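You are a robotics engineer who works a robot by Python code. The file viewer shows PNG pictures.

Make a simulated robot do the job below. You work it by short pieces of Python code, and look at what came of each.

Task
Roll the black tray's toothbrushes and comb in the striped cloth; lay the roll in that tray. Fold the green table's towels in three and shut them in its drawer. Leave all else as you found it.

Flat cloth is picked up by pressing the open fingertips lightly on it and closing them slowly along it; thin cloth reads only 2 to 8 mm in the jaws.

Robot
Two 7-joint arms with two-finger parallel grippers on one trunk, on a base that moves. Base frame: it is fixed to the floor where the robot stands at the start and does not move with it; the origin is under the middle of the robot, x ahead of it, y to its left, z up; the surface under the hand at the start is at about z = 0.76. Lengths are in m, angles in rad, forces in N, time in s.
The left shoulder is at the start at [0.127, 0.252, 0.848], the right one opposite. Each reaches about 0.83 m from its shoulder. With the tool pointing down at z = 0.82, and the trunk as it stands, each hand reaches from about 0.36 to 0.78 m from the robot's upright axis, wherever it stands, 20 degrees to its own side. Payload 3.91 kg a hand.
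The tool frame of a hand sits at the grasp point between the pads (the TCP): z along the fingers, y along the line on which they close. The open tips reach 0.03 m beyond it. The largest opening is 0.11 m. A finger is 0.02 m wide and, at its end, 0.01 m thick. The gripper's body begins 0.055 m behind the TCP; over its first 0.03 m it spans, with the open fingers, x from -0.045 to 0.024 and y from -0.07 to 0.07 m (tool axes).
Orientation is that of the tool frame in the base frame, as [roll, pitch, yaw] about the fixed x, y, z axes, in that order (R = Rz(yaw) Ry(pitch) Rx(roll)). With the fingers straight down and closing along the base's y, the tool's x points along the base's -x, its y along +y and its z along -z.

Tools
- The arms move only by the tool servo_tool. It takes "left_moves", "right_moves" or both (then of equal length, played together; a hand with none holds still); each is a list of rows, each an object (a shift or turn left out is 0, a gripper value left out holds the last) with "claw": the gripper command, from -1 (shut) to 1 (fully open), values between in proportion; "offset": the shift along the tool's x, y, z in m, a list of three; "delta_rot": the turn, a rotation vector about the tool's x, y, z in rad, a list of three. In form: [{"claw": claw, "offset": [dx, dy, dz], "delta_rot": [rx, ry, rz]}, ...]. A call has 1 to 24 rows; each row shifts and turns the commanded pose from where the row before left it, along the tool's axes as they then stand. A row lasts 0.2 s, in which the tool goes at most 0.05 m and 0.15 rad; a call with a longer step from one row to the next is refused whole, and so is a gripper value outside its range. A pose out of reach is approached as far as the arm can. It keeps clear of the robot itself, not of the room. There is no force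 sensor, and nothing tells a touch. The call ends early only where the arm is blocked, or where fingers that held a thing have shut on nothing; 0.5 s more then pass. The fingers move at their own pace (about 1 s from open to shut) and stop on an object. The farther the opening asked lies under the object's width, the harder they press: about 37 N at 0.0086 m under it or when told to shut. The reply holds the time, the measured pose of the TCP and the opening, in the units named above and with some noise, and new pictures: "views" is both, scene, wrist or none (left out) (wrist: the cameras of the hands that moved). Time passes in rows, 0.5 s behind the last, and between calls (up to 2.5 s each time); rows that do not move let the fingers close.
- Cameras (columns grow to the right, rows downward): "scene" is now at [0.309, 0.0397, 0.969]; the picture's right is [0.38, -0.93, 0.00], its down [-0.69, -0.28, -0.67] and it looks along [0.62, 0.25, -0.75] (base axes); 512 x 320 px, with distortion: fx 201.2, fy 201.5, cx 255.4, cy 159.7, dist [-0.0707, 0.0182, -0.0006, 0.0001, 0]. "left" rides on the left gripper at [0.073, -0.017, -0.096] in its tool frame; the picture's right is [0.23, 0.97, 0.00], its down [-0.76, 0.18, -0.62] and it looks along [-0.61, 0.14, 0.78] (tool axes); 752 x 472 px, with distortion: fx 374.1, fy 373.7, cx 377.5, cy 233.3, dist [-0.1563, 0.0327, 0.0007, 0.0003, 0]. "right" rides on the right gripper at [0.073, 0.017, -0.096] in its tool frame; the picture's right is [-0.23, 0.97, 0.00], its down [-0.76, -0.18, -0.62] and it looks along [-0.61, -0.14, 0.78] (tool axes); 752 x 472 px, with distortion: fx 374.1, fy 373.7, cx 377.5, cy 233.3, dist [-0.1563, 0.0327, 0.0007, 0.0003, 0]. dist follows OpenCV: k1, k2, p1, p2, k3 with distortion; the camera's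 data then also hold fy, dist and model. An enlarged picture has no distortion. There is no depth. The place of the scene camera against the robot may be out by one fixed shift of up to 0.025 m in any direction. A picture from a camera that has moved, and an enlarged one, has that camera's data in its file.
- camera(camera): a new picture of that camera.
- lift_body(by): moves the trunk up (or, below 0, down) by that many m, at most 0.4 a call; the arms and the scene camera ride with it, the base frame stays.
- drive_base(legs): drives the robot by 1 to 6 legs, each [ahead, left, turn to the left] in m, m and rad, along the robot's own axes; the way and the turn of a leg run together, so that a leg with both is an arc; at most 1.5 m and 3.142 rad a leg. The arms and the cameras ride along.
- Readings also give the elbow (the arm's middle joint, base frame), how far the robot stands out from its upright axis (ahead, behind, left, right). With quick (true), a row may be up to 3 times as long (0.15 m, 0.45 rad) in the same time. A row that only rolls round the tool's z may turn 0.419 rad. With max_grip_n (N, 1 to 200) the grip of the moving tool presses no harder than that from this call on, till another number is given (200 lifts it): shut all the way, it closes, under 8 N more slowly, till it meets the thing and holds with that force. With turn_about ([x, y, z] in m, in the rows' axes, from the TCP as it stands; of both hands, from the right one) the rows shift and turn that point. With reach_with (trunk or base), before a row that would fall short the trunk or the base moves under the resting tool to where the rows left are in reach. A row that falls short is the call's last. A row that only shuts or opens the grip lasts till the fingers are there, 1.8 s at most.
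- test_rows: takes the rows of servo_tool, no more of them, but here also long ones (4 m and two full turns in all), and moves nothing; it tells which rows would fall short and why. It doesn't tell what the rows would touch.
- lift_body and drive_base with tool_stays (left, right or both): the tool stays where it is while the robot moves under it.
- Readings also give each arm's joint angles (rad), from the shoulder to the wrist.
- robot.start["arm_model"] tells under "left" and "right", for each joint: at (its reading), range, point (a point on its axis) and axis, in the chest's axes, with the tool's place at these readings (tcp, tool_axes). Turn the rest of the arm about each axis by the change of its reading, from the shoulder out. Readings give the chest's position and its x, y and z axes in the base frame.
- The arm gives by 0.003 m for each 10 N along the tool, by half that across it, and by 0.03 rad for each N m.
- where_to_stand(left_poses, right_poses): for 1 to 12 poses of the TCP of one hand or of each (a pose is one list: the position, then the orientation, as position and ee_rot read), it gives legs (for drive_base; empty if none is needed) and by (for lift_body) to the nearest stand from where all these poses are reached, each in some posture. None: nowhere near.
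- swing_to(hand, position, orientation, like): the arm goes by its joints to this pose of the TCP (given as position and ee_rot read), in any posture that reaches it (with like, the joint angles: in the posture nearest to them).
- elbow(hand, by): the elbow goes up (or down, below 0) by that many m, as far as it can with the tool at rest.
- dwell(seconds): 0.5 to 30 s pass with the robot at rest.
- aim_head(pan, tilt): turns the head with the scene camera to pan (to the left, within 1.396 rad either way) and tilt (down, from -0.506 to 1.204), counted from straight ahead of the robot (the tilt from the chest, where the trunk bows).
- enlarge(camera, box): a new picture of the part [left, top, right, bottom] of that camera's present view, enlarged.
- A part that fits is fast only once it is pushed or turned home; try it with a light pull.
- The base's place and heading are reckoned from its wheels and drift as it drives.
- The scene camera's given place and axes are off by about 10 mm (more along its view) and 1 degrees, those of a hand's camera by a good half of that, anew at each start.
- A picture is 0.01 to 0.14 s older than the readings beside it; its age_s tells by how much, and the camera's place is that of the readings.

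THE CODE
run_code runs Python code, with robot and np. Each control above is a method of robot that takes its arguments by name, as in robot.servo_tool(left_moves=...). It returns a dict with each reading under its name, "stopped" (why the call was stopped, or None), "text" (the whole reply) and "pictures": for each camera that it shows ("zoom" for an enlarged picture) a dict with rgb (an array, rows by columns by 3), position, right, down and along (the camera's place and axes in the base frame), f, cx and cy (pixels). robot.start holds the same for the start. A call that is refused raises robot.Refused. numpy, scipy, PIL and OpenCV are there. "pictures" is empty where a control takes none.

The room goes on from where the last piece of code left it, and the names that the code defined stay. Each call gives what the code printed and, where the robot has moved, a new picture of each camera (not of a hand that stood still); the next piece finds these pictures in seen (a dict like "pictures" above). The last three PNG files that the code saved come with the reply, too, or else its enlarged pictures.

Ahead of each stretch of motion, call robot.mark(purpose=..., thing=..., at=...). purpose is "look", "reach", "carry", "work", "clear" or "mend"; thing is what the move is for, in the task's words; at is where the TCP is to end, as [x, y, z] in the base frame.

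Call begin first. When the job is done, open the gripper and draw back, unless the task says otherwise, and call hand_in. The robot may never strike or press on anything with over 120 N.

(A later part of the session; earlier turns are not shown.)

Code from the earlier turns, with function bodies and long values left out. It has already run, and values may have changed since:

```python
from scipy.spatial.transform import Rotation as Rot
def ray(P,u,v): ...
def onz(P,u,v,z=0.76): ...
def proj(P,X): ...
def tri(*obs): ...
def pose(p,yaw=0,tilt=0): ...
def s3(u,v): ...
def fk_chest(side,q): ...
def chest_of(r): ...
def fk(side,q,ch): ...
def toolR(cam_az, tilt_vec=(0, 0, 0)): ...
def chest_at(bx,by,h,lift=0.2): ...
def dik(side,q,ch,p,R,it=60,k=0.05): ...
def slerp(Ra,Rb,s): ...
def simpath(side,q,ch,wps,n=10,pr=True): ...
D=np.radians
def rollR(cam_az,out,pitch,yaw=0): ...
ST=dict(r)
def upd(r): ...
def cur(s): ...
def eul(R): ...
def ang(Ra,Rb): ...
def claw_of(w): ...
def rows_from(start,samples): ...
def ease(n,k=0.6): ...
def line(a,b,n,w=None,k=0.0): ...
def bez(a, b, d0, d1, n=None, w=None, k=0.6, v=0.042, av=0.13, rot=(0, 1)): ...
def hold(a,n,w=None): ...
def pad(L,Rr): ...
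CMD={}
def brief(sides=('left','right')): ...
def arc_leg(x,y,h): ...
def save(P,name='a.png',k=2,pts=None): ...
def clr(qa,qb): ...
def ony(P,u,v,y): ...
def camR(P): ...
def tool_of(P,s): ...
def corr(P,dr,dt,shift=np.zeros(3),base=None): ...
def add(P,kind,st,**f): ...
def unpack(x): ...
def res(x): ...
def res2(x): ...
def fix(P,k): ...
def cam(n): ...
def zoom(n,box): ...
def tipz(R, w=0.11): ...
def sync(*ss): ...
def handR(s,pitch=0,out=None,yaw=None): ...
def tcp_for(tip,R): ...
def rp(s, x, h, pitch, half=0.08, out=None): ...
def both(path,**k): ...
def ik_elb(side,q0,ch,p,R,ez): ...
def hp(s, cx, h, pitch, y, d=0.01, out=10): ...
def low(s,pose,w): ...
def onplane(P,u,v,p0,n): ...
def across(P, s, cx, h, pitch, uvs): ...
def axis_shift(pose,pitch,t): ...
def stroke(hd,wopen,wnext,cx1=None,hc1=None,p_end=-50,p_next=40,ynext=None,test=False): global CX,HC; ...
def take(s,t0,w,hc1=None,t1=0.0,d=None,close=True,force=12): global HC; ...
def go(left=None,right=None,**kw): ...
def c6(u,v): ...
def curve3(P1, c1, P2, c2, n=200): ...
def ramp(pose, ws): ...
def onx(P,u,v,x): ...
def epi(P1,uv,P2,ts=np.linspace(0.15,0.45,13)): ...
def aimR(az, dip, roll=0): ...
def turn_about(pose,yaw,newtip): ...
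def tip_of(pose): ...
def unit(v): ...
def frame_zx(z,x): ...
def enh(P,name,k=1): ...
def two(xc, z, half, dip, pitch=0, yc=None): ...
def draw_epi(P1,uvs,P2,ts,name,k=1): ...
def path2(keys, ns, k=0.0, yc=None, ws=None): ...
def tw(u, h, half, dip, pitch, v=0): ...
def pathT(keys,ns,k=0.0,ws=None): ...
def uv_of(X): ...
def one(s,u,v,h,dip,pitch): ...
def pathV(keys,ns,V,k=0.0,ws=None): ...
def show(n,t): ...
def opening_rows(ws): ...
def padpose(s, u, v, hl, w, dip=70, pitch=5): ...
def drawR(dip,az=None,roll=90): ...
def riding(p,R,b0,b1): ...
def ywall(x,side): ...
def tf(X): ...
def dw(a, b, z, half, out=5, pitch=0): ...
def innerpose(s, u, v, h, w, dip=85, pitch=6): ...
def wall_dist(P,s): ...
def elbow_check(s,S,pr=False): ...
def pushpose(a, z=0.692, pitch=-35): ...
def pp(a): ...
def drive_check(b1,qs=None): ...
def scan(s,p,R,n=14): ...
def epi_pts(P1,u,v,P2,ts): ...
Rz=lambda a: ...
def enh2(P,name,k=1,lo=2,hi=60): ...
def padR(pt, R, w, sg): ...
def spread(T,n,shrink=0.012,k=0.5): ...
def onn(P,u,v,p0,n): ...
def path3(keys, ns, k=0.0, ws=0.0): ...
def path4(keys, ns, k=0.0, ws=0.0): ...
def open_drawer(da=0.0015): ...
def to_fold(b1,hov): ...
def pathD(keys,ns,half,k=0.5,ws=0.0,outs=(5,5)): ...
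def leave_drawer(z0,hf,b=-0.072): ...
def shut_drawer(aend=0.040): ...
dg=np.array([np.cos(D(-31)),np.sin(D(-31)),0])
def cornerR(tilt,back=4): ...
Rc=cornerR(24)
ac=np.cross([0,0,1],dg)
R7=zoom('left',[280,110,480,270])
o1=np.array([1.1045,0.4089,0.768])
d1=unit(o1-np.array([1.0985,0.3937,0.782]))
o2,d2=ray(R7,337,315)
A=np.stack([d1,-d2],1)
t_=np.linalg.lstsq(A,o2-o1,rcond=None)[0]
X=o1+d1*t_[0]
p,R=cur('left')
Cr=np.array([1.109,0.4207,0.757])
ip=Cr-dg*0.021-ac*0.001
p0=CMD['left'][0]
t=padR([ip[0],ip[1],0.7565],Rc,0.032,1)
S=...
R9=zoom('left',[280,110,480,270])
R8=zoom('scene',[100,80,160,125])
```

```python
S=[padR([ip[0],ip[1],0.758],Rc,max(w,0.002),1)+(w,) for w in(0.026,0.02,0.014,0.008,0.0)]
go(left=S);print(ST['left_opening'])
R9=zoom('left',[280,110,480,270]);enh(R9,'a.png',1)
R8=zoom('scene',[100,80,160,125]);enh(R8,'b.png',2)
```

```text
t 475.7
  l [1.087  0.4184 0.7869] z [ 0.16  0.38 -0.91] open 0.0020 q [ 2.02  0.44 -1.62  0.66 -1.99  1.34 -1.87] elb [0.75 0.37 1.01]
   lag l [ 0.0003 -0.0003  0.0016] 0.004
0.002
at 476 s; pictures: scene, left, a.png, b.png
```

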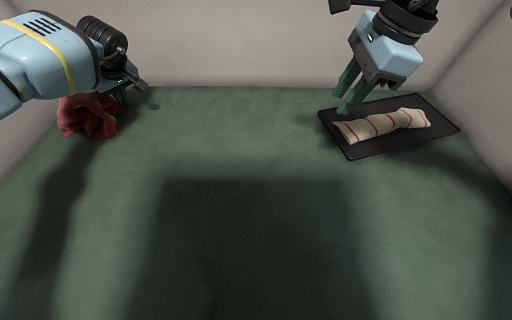

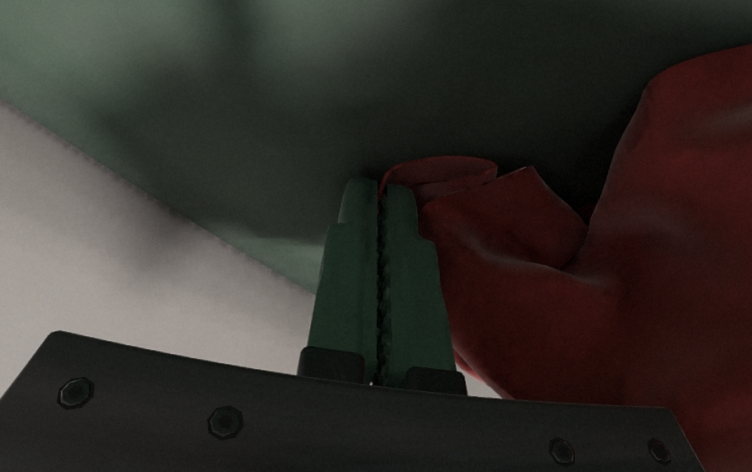

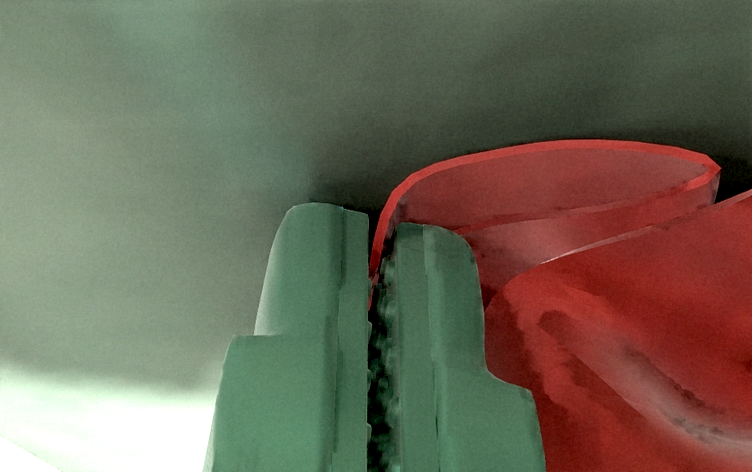

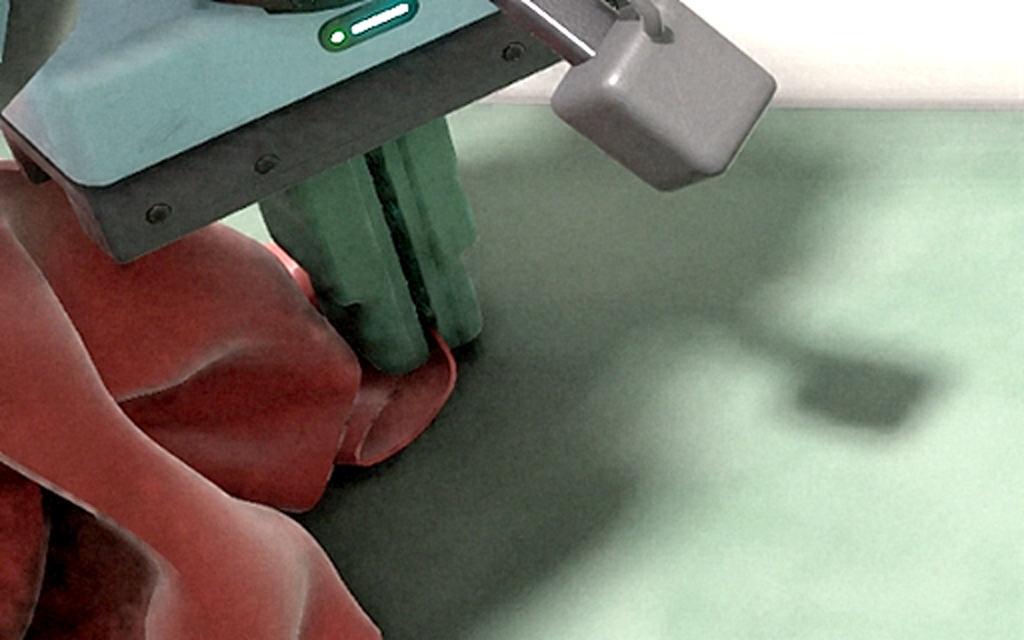

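```python
Ru=handR('left',D(-15),D(-3),D(-5));top=(tcp_for([0.95,0.12,1.23],Ru),Ru)
Ra=aimR(88,10,0);rd2=(tcp_for([0.96,-0.03,1.0],Ra),Ra)
S=bez(CMD['left'],top,np.array([-0.04,-0.05,0.18]),np.array([0.03,0.08,-0.14]),w=0.0,k=0.5,v=0.04)
SR=bez(CMD['right'],rd2,np.array([0.02,0.04,0.01]),np.array([0,-0.02,0]),n=len(S),w=0.034,k=0.5)
robot.mark(purpose='work',thing='red towel',at=[float(x) for x in top[0]])
if go(left=S,right=SR,test=True):
    go(left=S,right=SR)
    r=robot.aim_head(pan=0.1,tilt=0.35);upd(r)
    Z1=zoom('scene',[120,50,320,210]);enh(Z1,'a.png',2)
    Z2=zoom('scene',[120,160,320,320]);enh(Z2,'b.png',2)
```

```text
left wall clearance 0.103 end q [ 2.82  0.18 -1.43  0.89 -1.39  1.99 -0.93] elbow [0.7  0.28 1.26]
right wall clearance 0.048 end q [ 1.89  0.77 -1.24  1.66 -0.64  0.72 -1.11] elbow [ 0.74 -0.47  0.99]
every row is in reach
t 479.8
  l [0.9425 0.1186 1.2593] z [ 0.26  0.03 -0.97] open 0.0020 q [ 2.79  0.17 -1.36  0.88 -1.45  2.03 -0.93] elb [0.71 0.28 1.26]
  r [ 0.9595 -0.0597  1.0051] z [ 0.03  0.98 -0.18] open 0.0343 q [ 1.9   0.78 -1.27  1.66 -0.62  0.71 -1.13] elb [ 0.74 -0.47  1.  ]
   lag l [ 0.0004 -0.0005  0.0004] 0.003
   lag r [ 0.0005 -0.0002 -0.0001] 0.002
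at 482 s; pictures: scene, right, left, a.png, b.png
```

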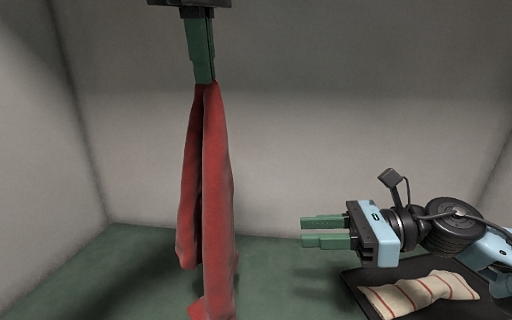

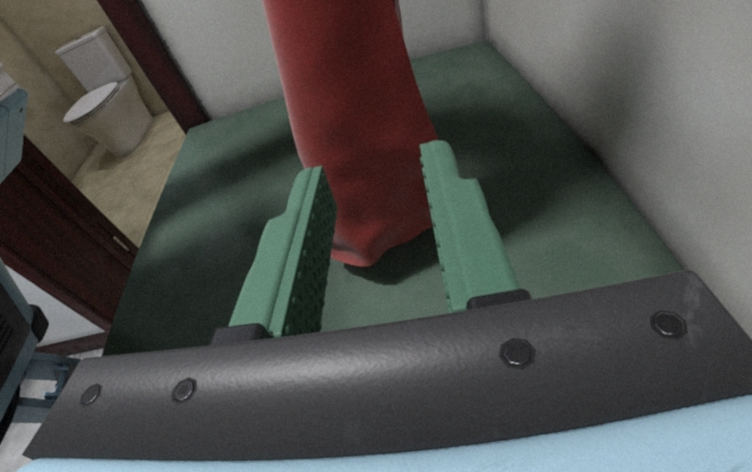

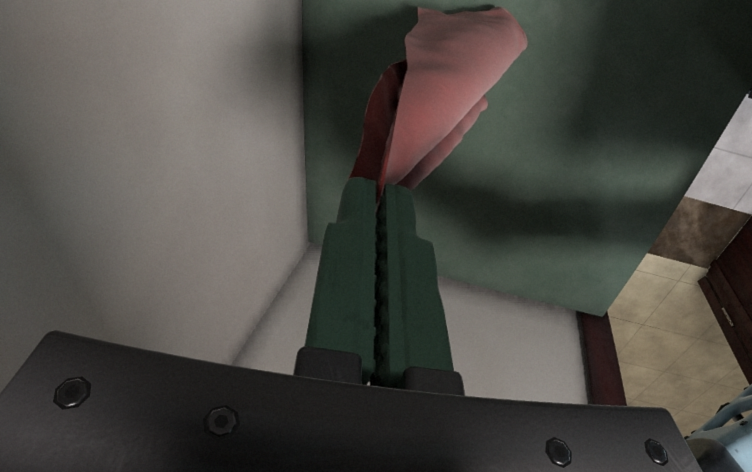

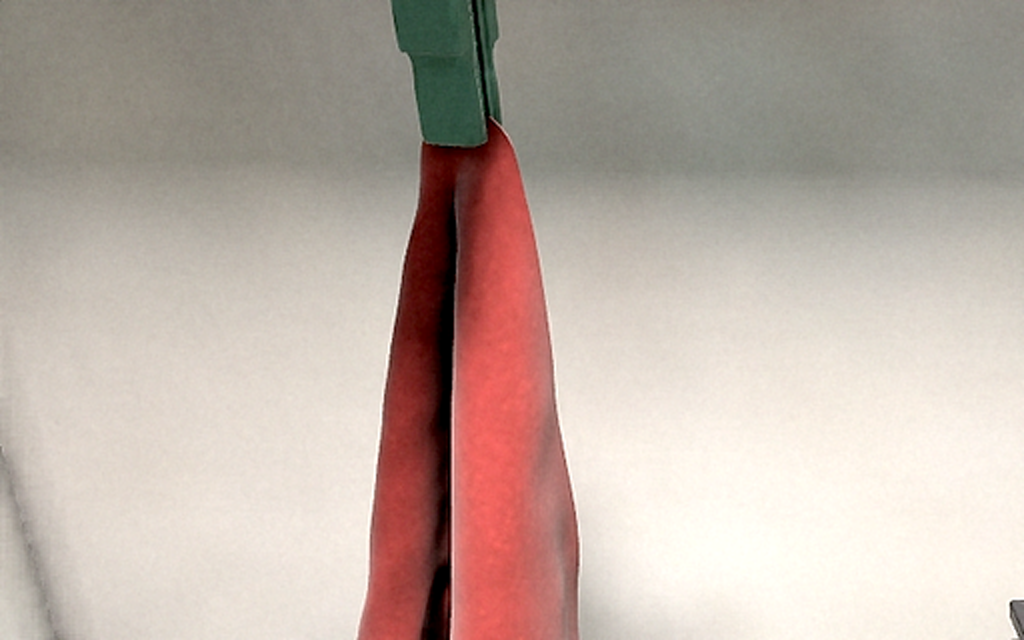

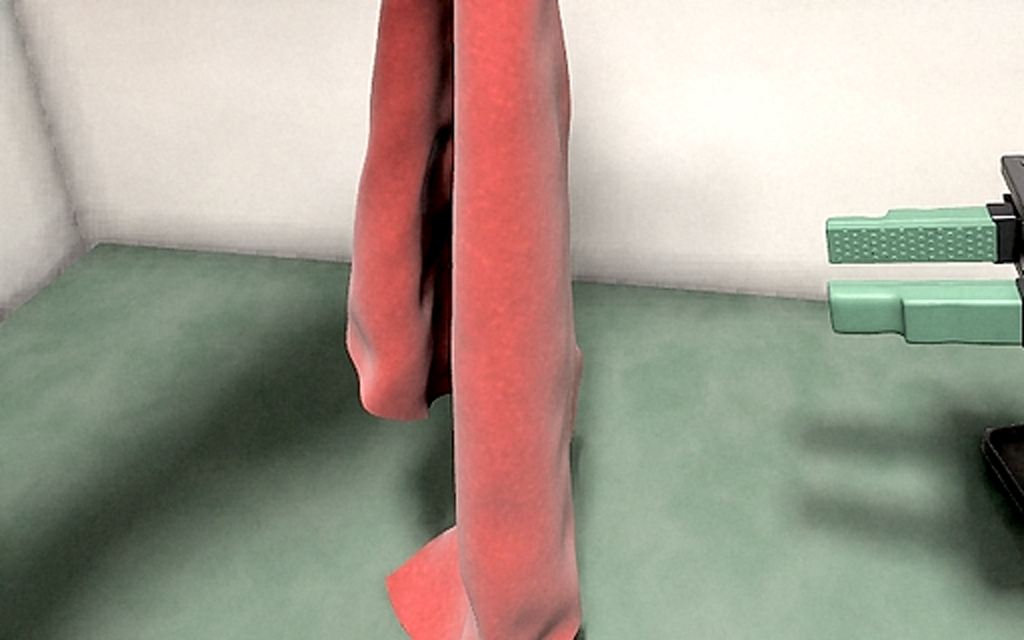

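```python
R3=aimR(48,42,0);t0=tip_of(CMD['left']);t1=np.array([0.965,0.155,1.225]);R0=CMD['left'][1];n=21
print(np.degrees(Rot.from_matrix(R3@R0.T).as_rotvec()))
SL=[(tcp_for(t0+(t1-t0)*s,slerp(R0,R3,s)),slerp(R0,R3,s),0.0) for s in ease(n,0.3)]
Ra=aimR(82,5,0);pg=(tcp_for([0.945,0.0,1.06],Ra),Ra)
SR=bez(CMD['right'],pg,np.zeros(3),np.zeros(3),n=n,w=0.034,k=0.7)
robot.mark(purpose='work',thing='red towel',at=[float(x) for x in SL[-1][0]])
if go(left=SL,right=SR,test=True):
    go(left=SL,right=SR)
    Z1=zoom('scene',[110,60,310,220]);enh(Z1,'a.png',2)
    Z2=zoom('scene',[110,160,310,320]);enh(Z2,'b.png',2)
```

```text
[-41.5494 -51.437  124.0625]
left wall clearance 0.182 end q [ 2.89  0.18 -1.67  1.24 -1.76  1.99  1.59] elbow [0.69 0.28 1.27]
right wall clearance 0.055 end q [ 2.01  0.78 -1.31  1.81 -0.68  0.45 -0.93] elbow [ 0.74 -0.47  1.02]
every row is in reach
t 486.9
  l [0.9514 0.139  1.2446] z [ 0.5   0.55 -0.67] open 0.0020 q [ 2.87  0.18 -1.63  1.24 -1.8   2.01  1.58] elb [0.7  0.28 1.27]
  r [ 0.9411 -0.0293  1.0621] z [ 0.14  0.99 -0.09] open 0.0343 q [ 2.01  0.78 -1.31  1.81 -0.69  0.45 -0.92] elb [ 0.74 -0.47  1.02]
   lag l [ 0.0013  0.0006 -0.0005] 0.003
   lag r [ 0.0003  0.0003 -0.0005] 0.004
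at 487 s; pictures: scene, right, left, a.png, b.png
```

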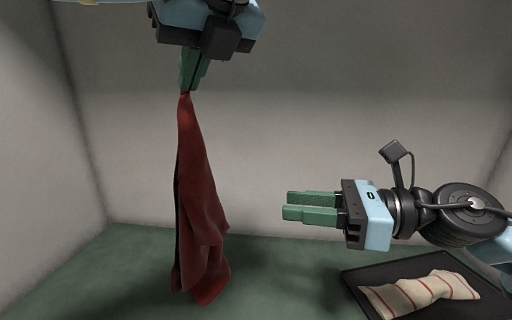

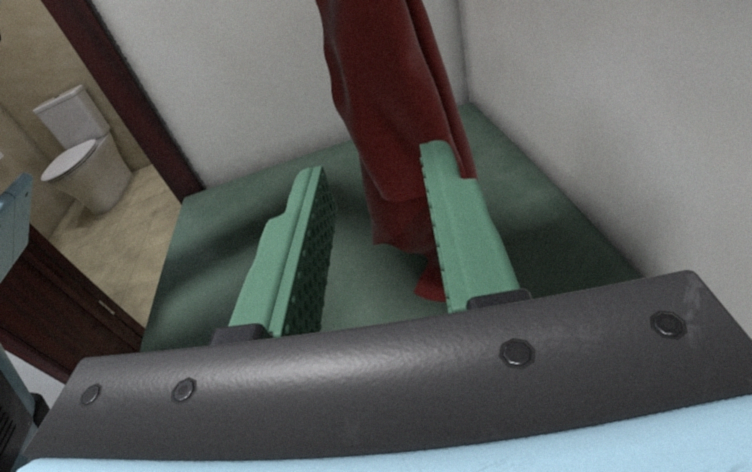

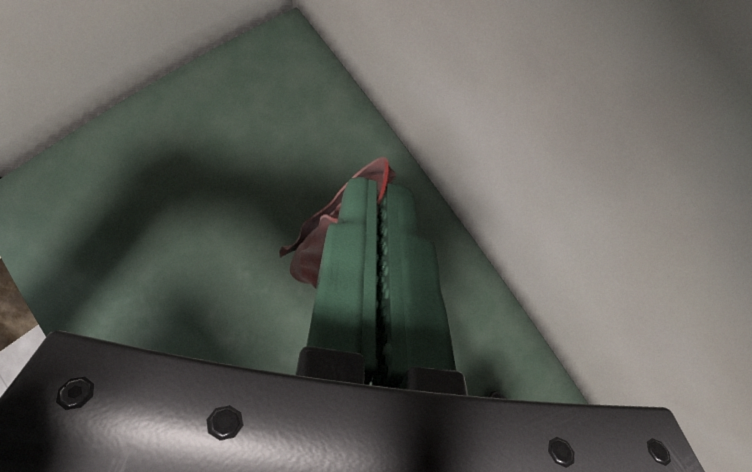

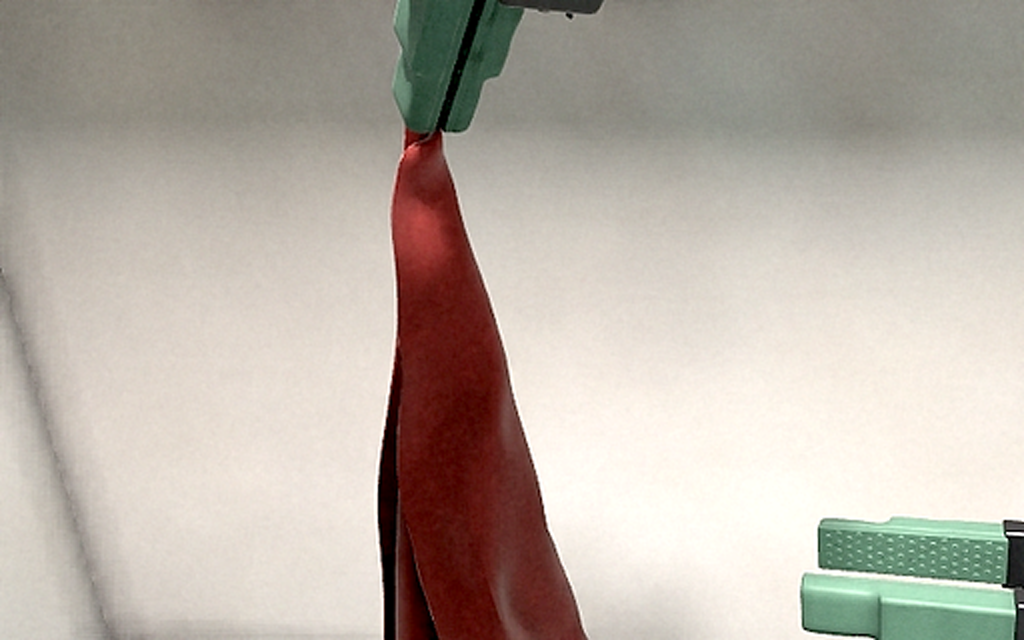

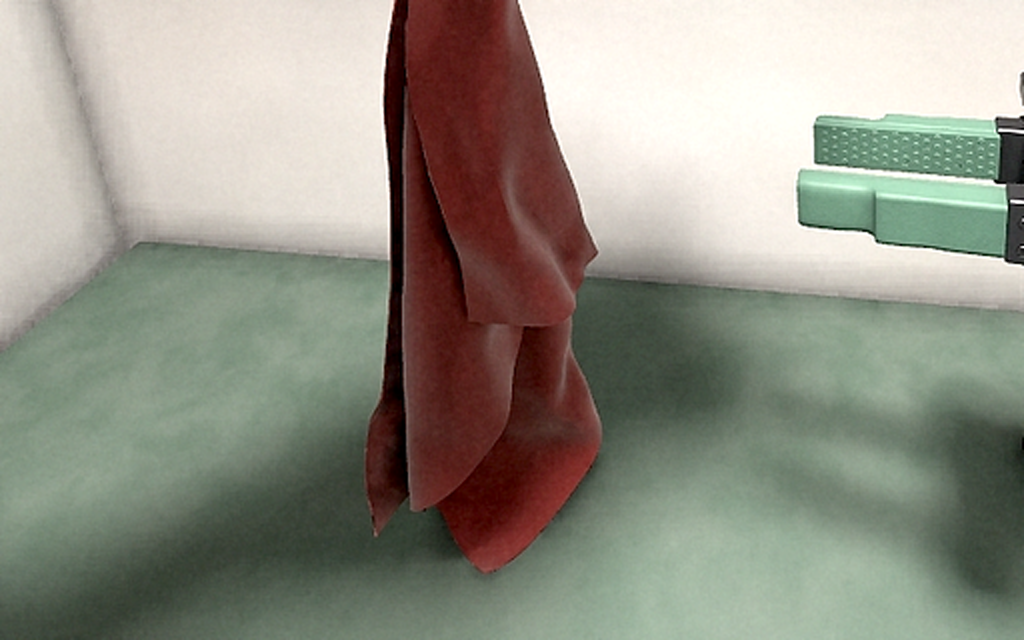

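```python
Za=zoom('scene',[165,70,215,125]);enh2(Za,'a.png',2,hi=70)
Zb=zoom('right',[290,0,490,260]);enh2(Zb,'b.png',1,hi=50)
Zc=zoom('left',[270,140,430,300]);enh2(Zc,'c.png',1,hi=90)
```

```text
at 488 s; pictures: a.png, b.png, c.png
```

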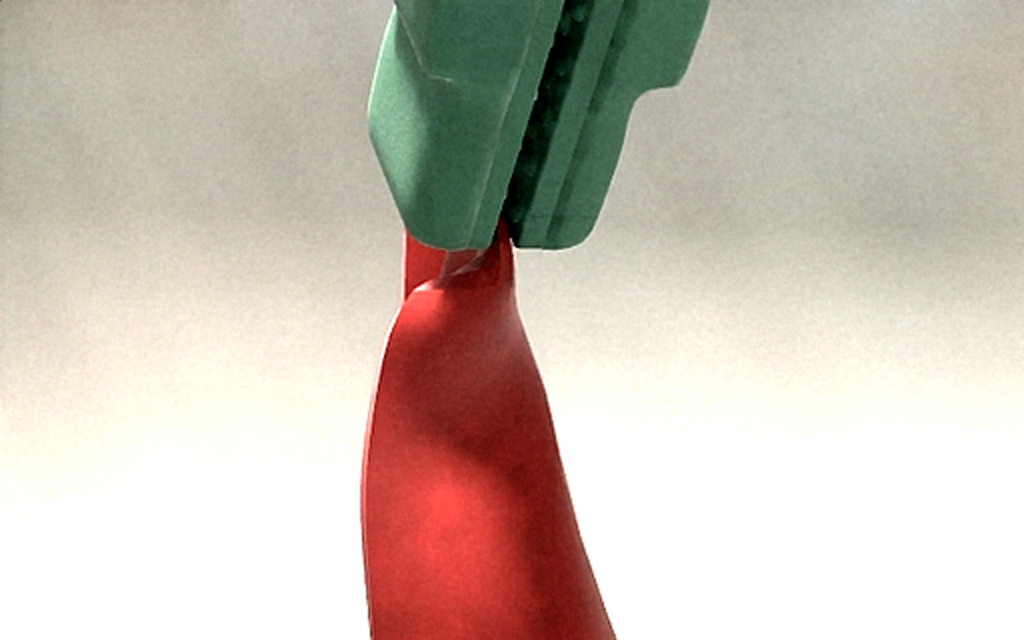

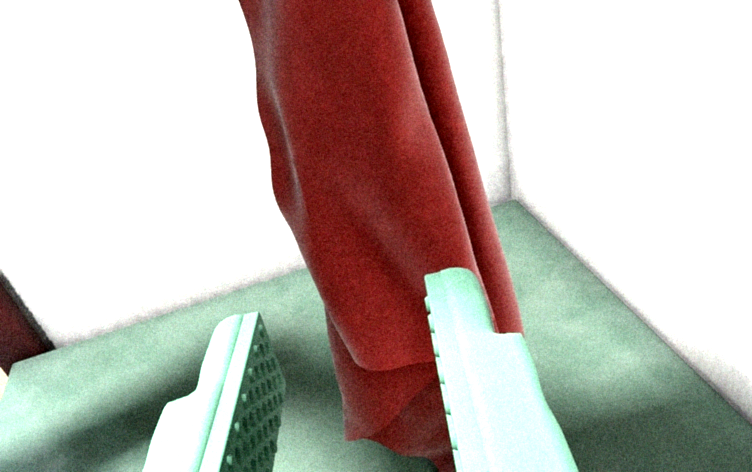

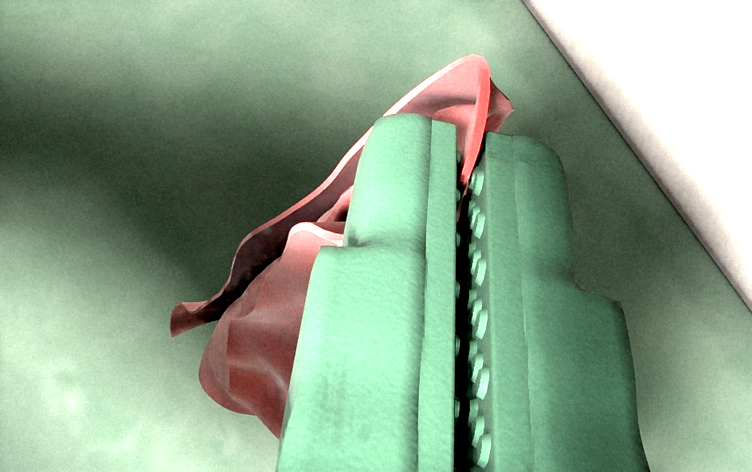

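```python
Bc,e=tri((Z2,468/2,321/2),(Zb,330,335));print(Bc,e)
print([np.round(onx(Z2,u/2,v/2,0.93),3) for u,v in[(468,321),(550,325),(575,305),(598,255)]])
def Rcam(az,pitch): return Rot.from_rotvec((0,D(pitch),0)).as_matrix()@toolR(D(az))
t0=tip_of(CMD['left']);R0=CMD['left'][1]
for az,pt,t1 in[(115,-25,[0.99,0.16,1.22]),(125,-25,[0.99,0.16,1.22]),(125,-35,[1.0,0.16,1.225])]:
    R3=Rcam(az,pt);t1=np.array(t1);n=14
    SL=[(tcp_for(t0+(t1-t0)*s,slerp(R0,R3,s)),slerp(R0,R3,s),0.0) for s in ease(n,0.4)]
    print(az,pt,go(left=SL,test=True))
for az in(10,20,30,40):
    Ra=aimR(az,0,0);pg=(tcp_for([0.92,0.08,0.97],Ra),Ra)
    SR=bez(CMD['right'],pg,np.zeros(3),np.zeros(3),n=14,w=0.034,k=0.4);print(az,go(right=SR,test=True))
```

```text
[0.9343 0.1505 0.962 ] [0.0041, 0.0041]
[array([0.93 , 0.149, 0.971]), array([0.93 , 0.11 , 0.975]), array([0.93 , 0.098, 0.988]), array([0.93 , 0.086, 1.016])]
left wall clearance 0.189 end q [ 2.79  0.33 -1.46  1.04 -1.47  1.81  2.7 ] elbow [0.7  0.33 1.25]
every row is in reach
115 -25 True
left wall clearance 0.189 end q [ 2.79  0.33 -1.47  1.04 -1.46  1.8   2.87] elbow [0.7  0.33 1.25]
every row is in reach
125 -25 True
left wall clearance 0.165 end q [ 2.75  0.4  -1.4   1.22 -1.61  1.71  2.96] elbow [0.7  0.35 1.24]
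every row is in reach
125 -35 True
right wall clearance 0.049 end q [ 2.42 -0.05 -2.03  2.02  0.21 -1.82 -1.01] elbow [ 0.8  -0.21  1.13]
every row is in reach
10 True
right wall clearance 0.050 end q [ 2.41  0.07 -2.05  2.11  0.06 -1.66 -1.04] elbow [ 0.8  -0.25  1.12]
every row is in reach
20 True
right wall clearance 0.051 end q [ 2.41  0.19 -2.07  2.16 -0.09 -1.45 -1.05] elbow [ 0.8  -0.29  1.12]
every row is in reach
30 True
right wall clearance 0.052 end q [ 2.39  0.32 -2.08  2.17 -0.25 -1.21 -1.05] elbow [ 0.8  -0.33  1.11]
every row is in reach
40 True
at 488 s; pictures: scene
```

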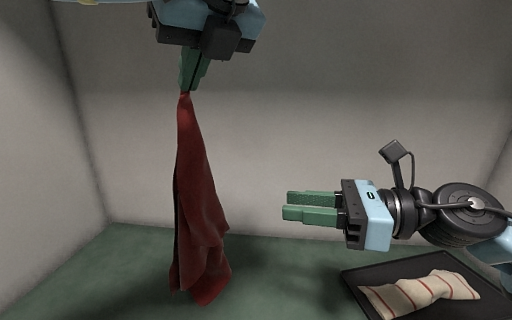

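```python
R3=Rcam(125,-25);t1=np.array([0.99,0.16,1.225]);n=14
SL=[(tcp_for(t0+(t1-t0)*s,slerp(R0,R3,s)),slerp(R0,R3,s),0.0) for s in ease(n,0.4)]
Ra=aimR(22,0,0);pg=(tcp_for([0.915,0.09,0.98],Ra),Ra)
SR=bez(CMD['right'],pg,np.array([-0.02,0,-0.02]),np.array([-0.02,-0.03,0]),n=14,w=0.034,k=0.4)
robot.mark(purpose='reach',thing='red towel',at=[float(x) for x in pg[0]])
if go(left=SL,right=SR,test=True):
    go(left=SL,right=SR)
    Z2=zoom('scene',[150,150,290,290]);enh2(Z2,'a.png',2,hi=75)
    Zb=zoom('right',[230,0,500,220]);enh2(Zb,'b.png',1,hi=60)
```

```text
left wall clearance 0.193 end q [ 2.8   0.32 -1.47  1.02 -1.46  1.81  2.86] elbow [0.7  0.32 1.25]
right wall clearance 0.044 end q [ 2.42  0.07 -2.02  2.11  0.06 -1.63 -1.06] elbow [ 0.8  -0.25  1.13]
every row is in reach
t 491.9
  l [0.9778 0.1607 1.2516] z [ 0.42  0.   -0.91] open 0.0020 q [ 2.75  0.31 -1.37  1.01 -1.54  1.86  2.86] elb [0.71 0.32 1.24]
  r [0.8872 0.0789 0.9795] z [ 0.93  0.37 -0.01] open 0.0343 q [ 2.41  0.08 -2.01  2.11  0.06 -1.62 -1.09] elb [ 0.8  -0.25  1.12]
   lag l [ 0.0005  0.0007 -0.0006] 0.004
   lag r [ 0.      0.0001 -0.0005] 0.007
at 492 s; pictures: scene, right, left, a.png, b.png
```

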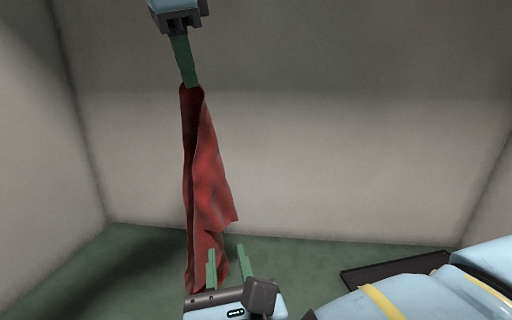

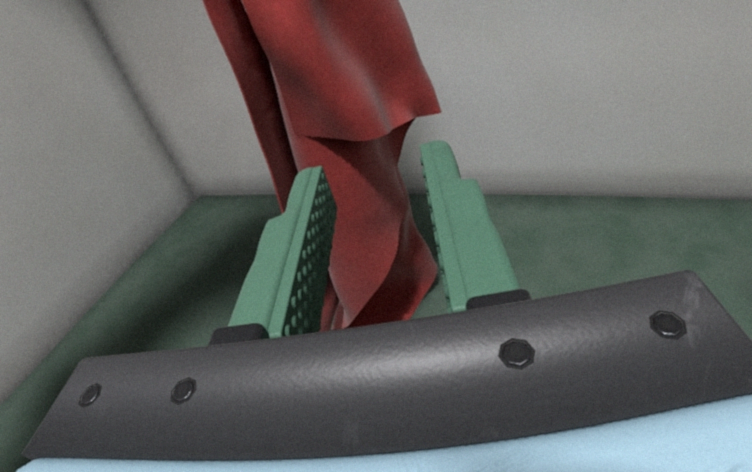

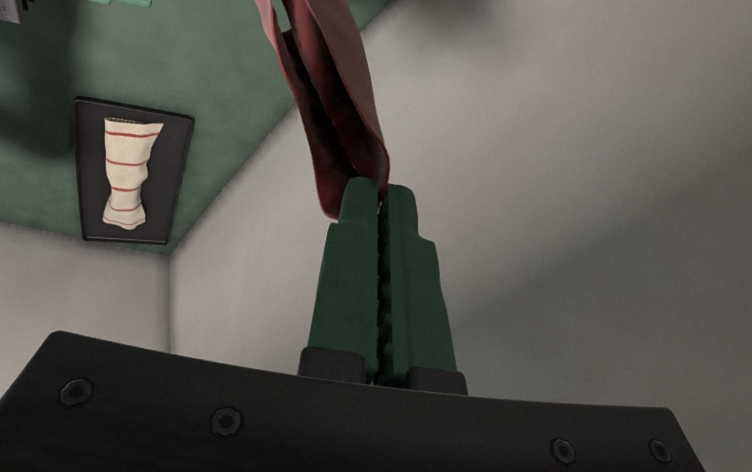

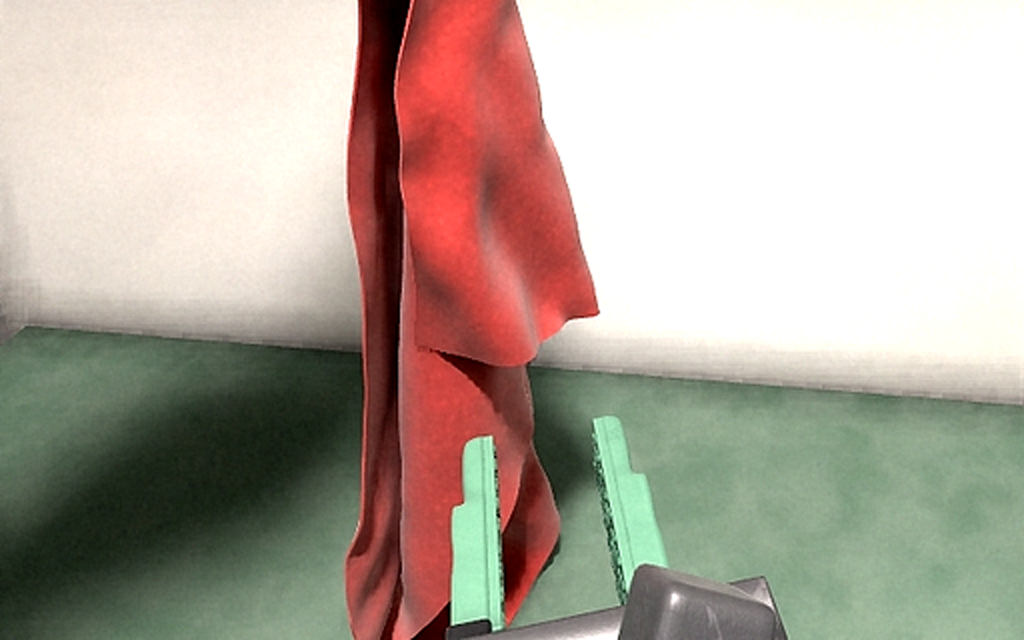

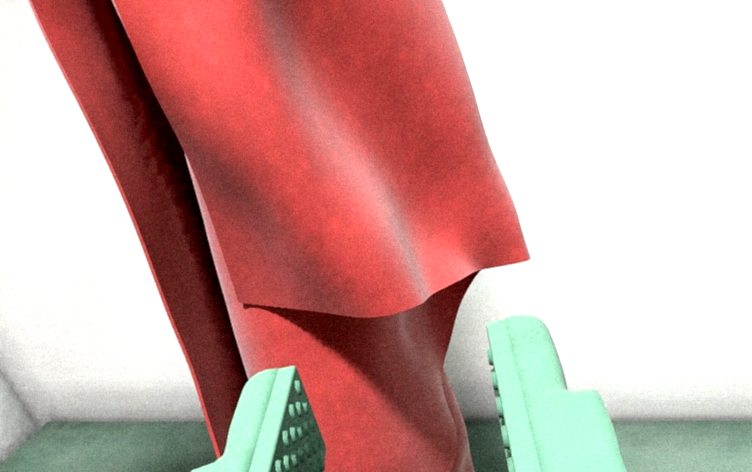

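```python
Bc,e=tri((Z2,418/2,346/2),(Zb,244,304));print('B',Bc,e)
print('fold',tri((Z2,598/2,315/2),(Zb,529,259)))
low=[(u/2,v/2) for u,v in[(418,346),(450,353),(480,362),(510,366),(533,360),(542,343),(570,319),(598,315)]]
curve3(Zb,[(290,310),(340,316),(385,316),(425,300),(480,270)],Z2,low)
print('short');curve3(Zb,[(225,260),(200,190),(180,140),(150,80),(115,5)],Z2,[(u/2,v/2) for u,v in[(418,346),(413,270),(405,210),(400,160),(396,95),(412,0)]])
print('lobe behind, left outline');curve3(Zb,[(215,255),(232,320),(248,375)],Z2,[(u/2,v/2) for u,v in[(402,220),(399,330),(399,450),(401,580)]])
print('long edge D side');curve3(Zb,[(30,0),(110,170),(180,360)],Z2,[(u/2,v/2) for u,v in[(358,0),(348,150),(352,230),(362,350),(362,500),(347,570)]])
Pl=cam('left');enh(Pl,'a.png',1)
```

```text
B [0.9667 0.1627 0.9739] [0.0013, 0.0013]
fold (array([1.0254, 0.0966, 0.9554]), [0.0001, 0.0001])
(290, 310) (array([0.9767, 0.1568, 0.9653]), [0.0001, 0.0001])
(340, 316) (array([0.9745, 0.1387, 0.964 ]), [0.0, 0.0])
(385, 316) (array([0.9745, 0.1243, 0.9634]), [0.0001, 0.0001])
(425, 300) (array([0.9818, 0.1145, 0.9642]), [0.0, 0.0])
(480, 270) (array([1.0154, 0.1097, 0.9572]), [0.0001, 0.0001])
short
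(225, 260) (array([0.9558, 0.1555, 0.9905]), [0.0001, 0.0001])
(200, 190) (array([0.956 , 0.1549, 1.0082]), [0.0001, 0.0001])
(180, 140) (array([0.9548, 0.154 , 1.0201]), [0.0001, 0.0001])
(150, 80) (array([0.9504, 0.1518, 1.0334]), [0.0, 0.0])
(115, 5) (array([0.9474, 0.1506, 1.0475]), [0.0, 0.0])
lobe behind, left outline
(215, 255) (array([0.9706, 0.1708, 0.9864]), [0.0001, 0.0001])
(232, 320) (array([0.9674, 0.1714, 0.9676]), [0.0001, 0.0001])
(248, 375) (array([0.9655, 0.1722, 0.9496]), [0.0, 0.0])
long edge D side
(30, 0) (array([0.9495, 0.1739, 1.0524]), [0.0, 0.0])
(110, 170) (array([0.9554, 0.1793, 1.0161]), [0.0001, 0.0001])
(180, 360) (array([0.9485, 0.179 , 0.9652]), [0.0001, 0.0001])
at 493 s; pictures: a.png
```

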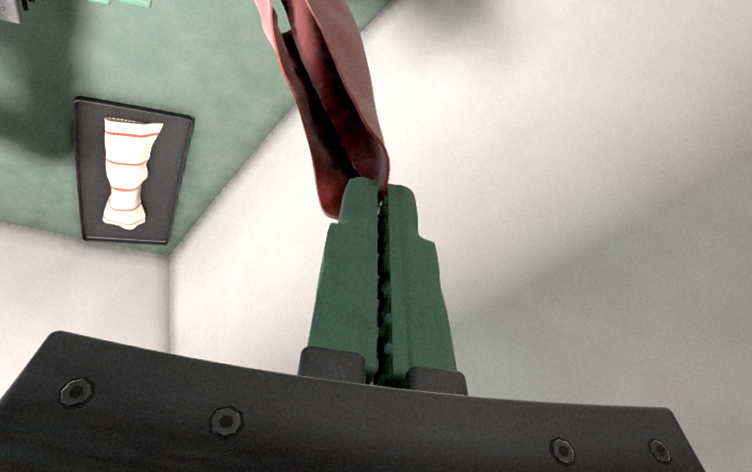

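```python
robot.mark(purpose='work',thing='red towel',at=[float(x) for x in cur('left')[0]+[0,0,0.09]])
r=robot.lift_body(by=0.09);upd(r);sync();print(r['stopped']);brief()
r=robot.dwell(seconds=0.5);upd(r)
Z2=zoom('scene',[150,150,290,290]);enh2(Z2,'a.png',2,hi=75)
Zb=zoom('right',[230,0,500,220]);enh2(Zb,'b.png',1,hi=60)
print(chest_of(ST)[0])
```

```text
None
  l [0.9784 0.1608 1.3403] z [ 0.42 -0.   -0.91] open 0.0020 q [ 2.61  0.26 -1.33  0.92 -1.61  1.86  2.8 ] elb [0.7  0.31 1.33]
  r [0.8878 0.0787 1.0683] z [ 0.93  0.37 -0.  ] open 0.0343 q [ 1.92  0.2  -1.7   2.07 -0.17 -1.55 -1.5 ] elb [ 0.79 -0.29  1.1 ]
[ 0.4291 -0.0181  1.1484]
at 495 s; pictures: scene, right, left, a.png, b.png
```

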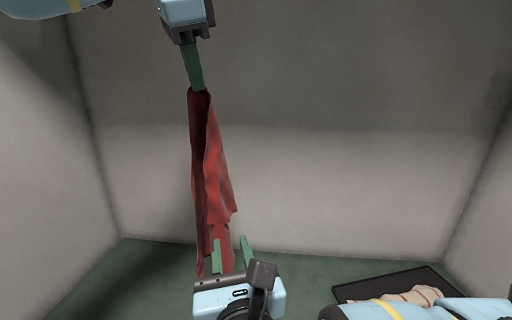

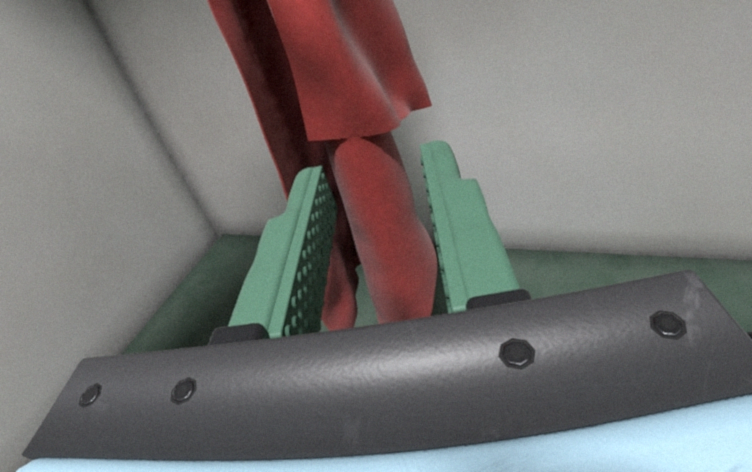

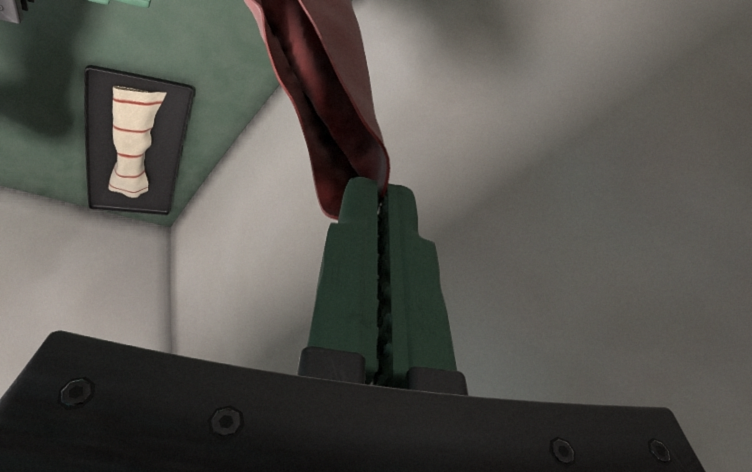

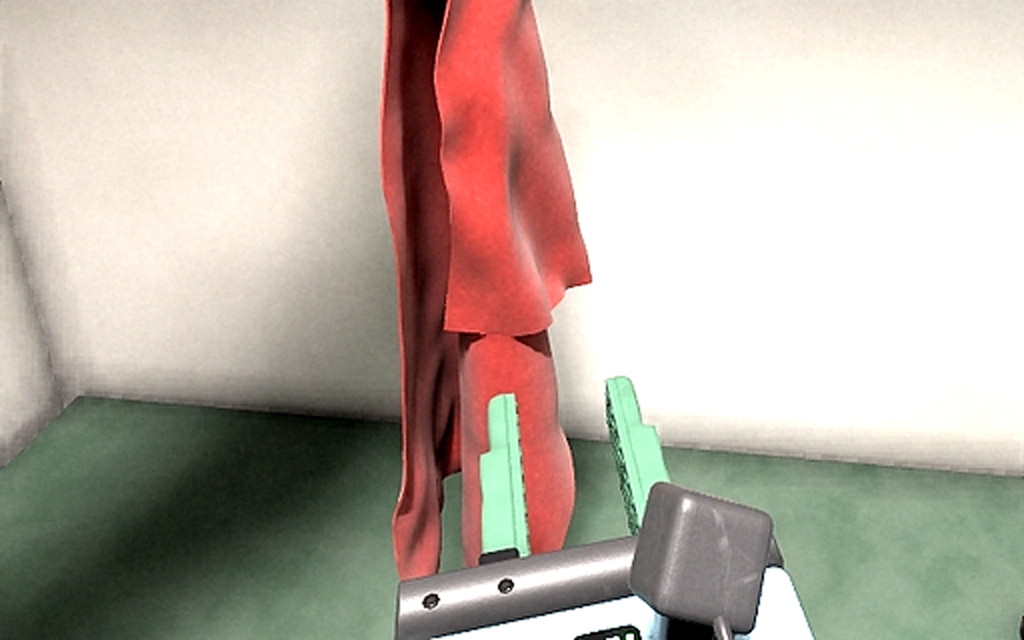

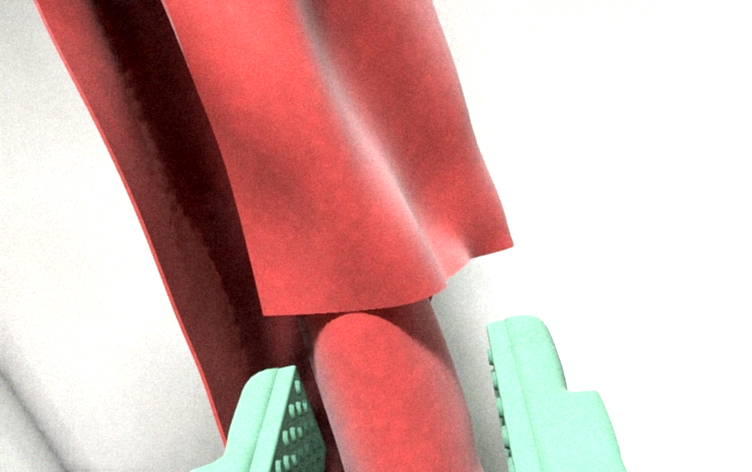

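```python
Bc,e=tri((Z2,445/2,330/2),(Zb,262,315));print('B',Bc,e)
print('fold',tri((Z2,591/2,282/2),(Zb,513,246)))
low=[(u/2,v/2) for u,v in[(445,330),(480,333),(515,337),(540,332),(551,322),(552,305),(566,289),(591,282)]]
curve3(Zb,[(300,315),(340,313),(385,309),(425,300),(445,285),(472,257)],Z2,low)
print('short');curve3(Zb,[(252,270),(240,215),(222,150),(195,80),(162,5)],Z2,[(u/2,v/2) for u,v in[(445,330),(449,270),(451,215),(441,160),(442,120),(435,80),(447,5)]])
print('lobe behind, left outline');curve3(Zb,[(308,335),(315,380),(335,450)],Z2,[(u/2,v/2) for u,v in[(458,335),(461,400),(463,480),(464,560)]])
print('long edge D side');curve3(Zb,[(36,0),(110,150),(165,290),(200,390)],Z2,[(u/2,v/2) for u,v in[(388,0),(380,130),(385,200),(397,280),(402,400),(403,480),(392,520)]])
print('lobe top',tri((Z2,497/2,334/2),(Zb,357,313)))
```

```text
B [0.966  0.1598 1.0587] [0.0011, 0.0011]
fold (array([1.0266, 0.1037, 1.0493]), [0.0023, 0.0023])
(300, 315) (array([0.9624, 0.143 , 1.061 ]), [0.0, 0.0])
(340, 313) (array([0.963 , 0.1308, 1.0607]), [0.0001, 0.0001])
(385, 309) (array([0.9686, 0.12  , 1.0587]), [0.0, 0.0])
(425, 300) (array([0.9853, 0.1159, 1.0528]), [0.0, 0.0])
(445, 285) (array([1.0138, 0.1215, 1.044 ]), [0.0, 0.0])
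(472, 257) (array([1.0174, 0.1121, 1.0513]), [0.0, 0.0])
short
(252, 270) (array([0.9727, 0.1614, 1.0706]), [0.0001, 0.0001])
(240, 215) (array([0.974 , 0.1598, 1.0858]), [0.0001, 0.0001])
(222, 150) (array([0.9731, 0.1574, 1.1027]), [0.0, 0.0])
(195, 80) (array([0.9669, 0.1532, 1.1198]), [0.0001, 0.0001])
(162, 5) (array([0.967 , 0.1547, 1.1352]), [0.0, 0.0])
lobe behind, left outline
(308, 335) (array([0.9866, 0.1623, 1.0403]), [0.0019, 0.0019])
(315, 380) (array([0.9897, 0.1659, 1.023 ]), [0.0, 0.0])
(335, 450) (array([0.9868, 0.1657, 0.9948]), [0.0, 0.0])
long edge D side
(36, 0) (array([0.9522, 0.1753, 1.1423]), [0.0, 0.0])
(110, 150) (array([0.956 , 0.1771, 1.1105]), [0.0001, 0.0001])
(165, 290) (array([0.951 , 0.1749, 1.0756]), [0.0001, 0.0001])
(200, 390) (array([0.946 , 0.174 , 1.0466]), [0.0003, 0.0003])
lobe top (array([0.9783, 0.1378, 1.051 ]), [0.0028, 0.0028])
at 495 s; pictures: none, as the robot has not moved
```

```python
Za=zoom('scene',[160,75,250,175]);enh2(Za,'a.png',2,hi=85)
Zc=zoom('left',[230,0,430,240]);enh2(Zc,'b.png',1,hi=85)
```

```text
at 498 s; pictures: a.png, b.png
```

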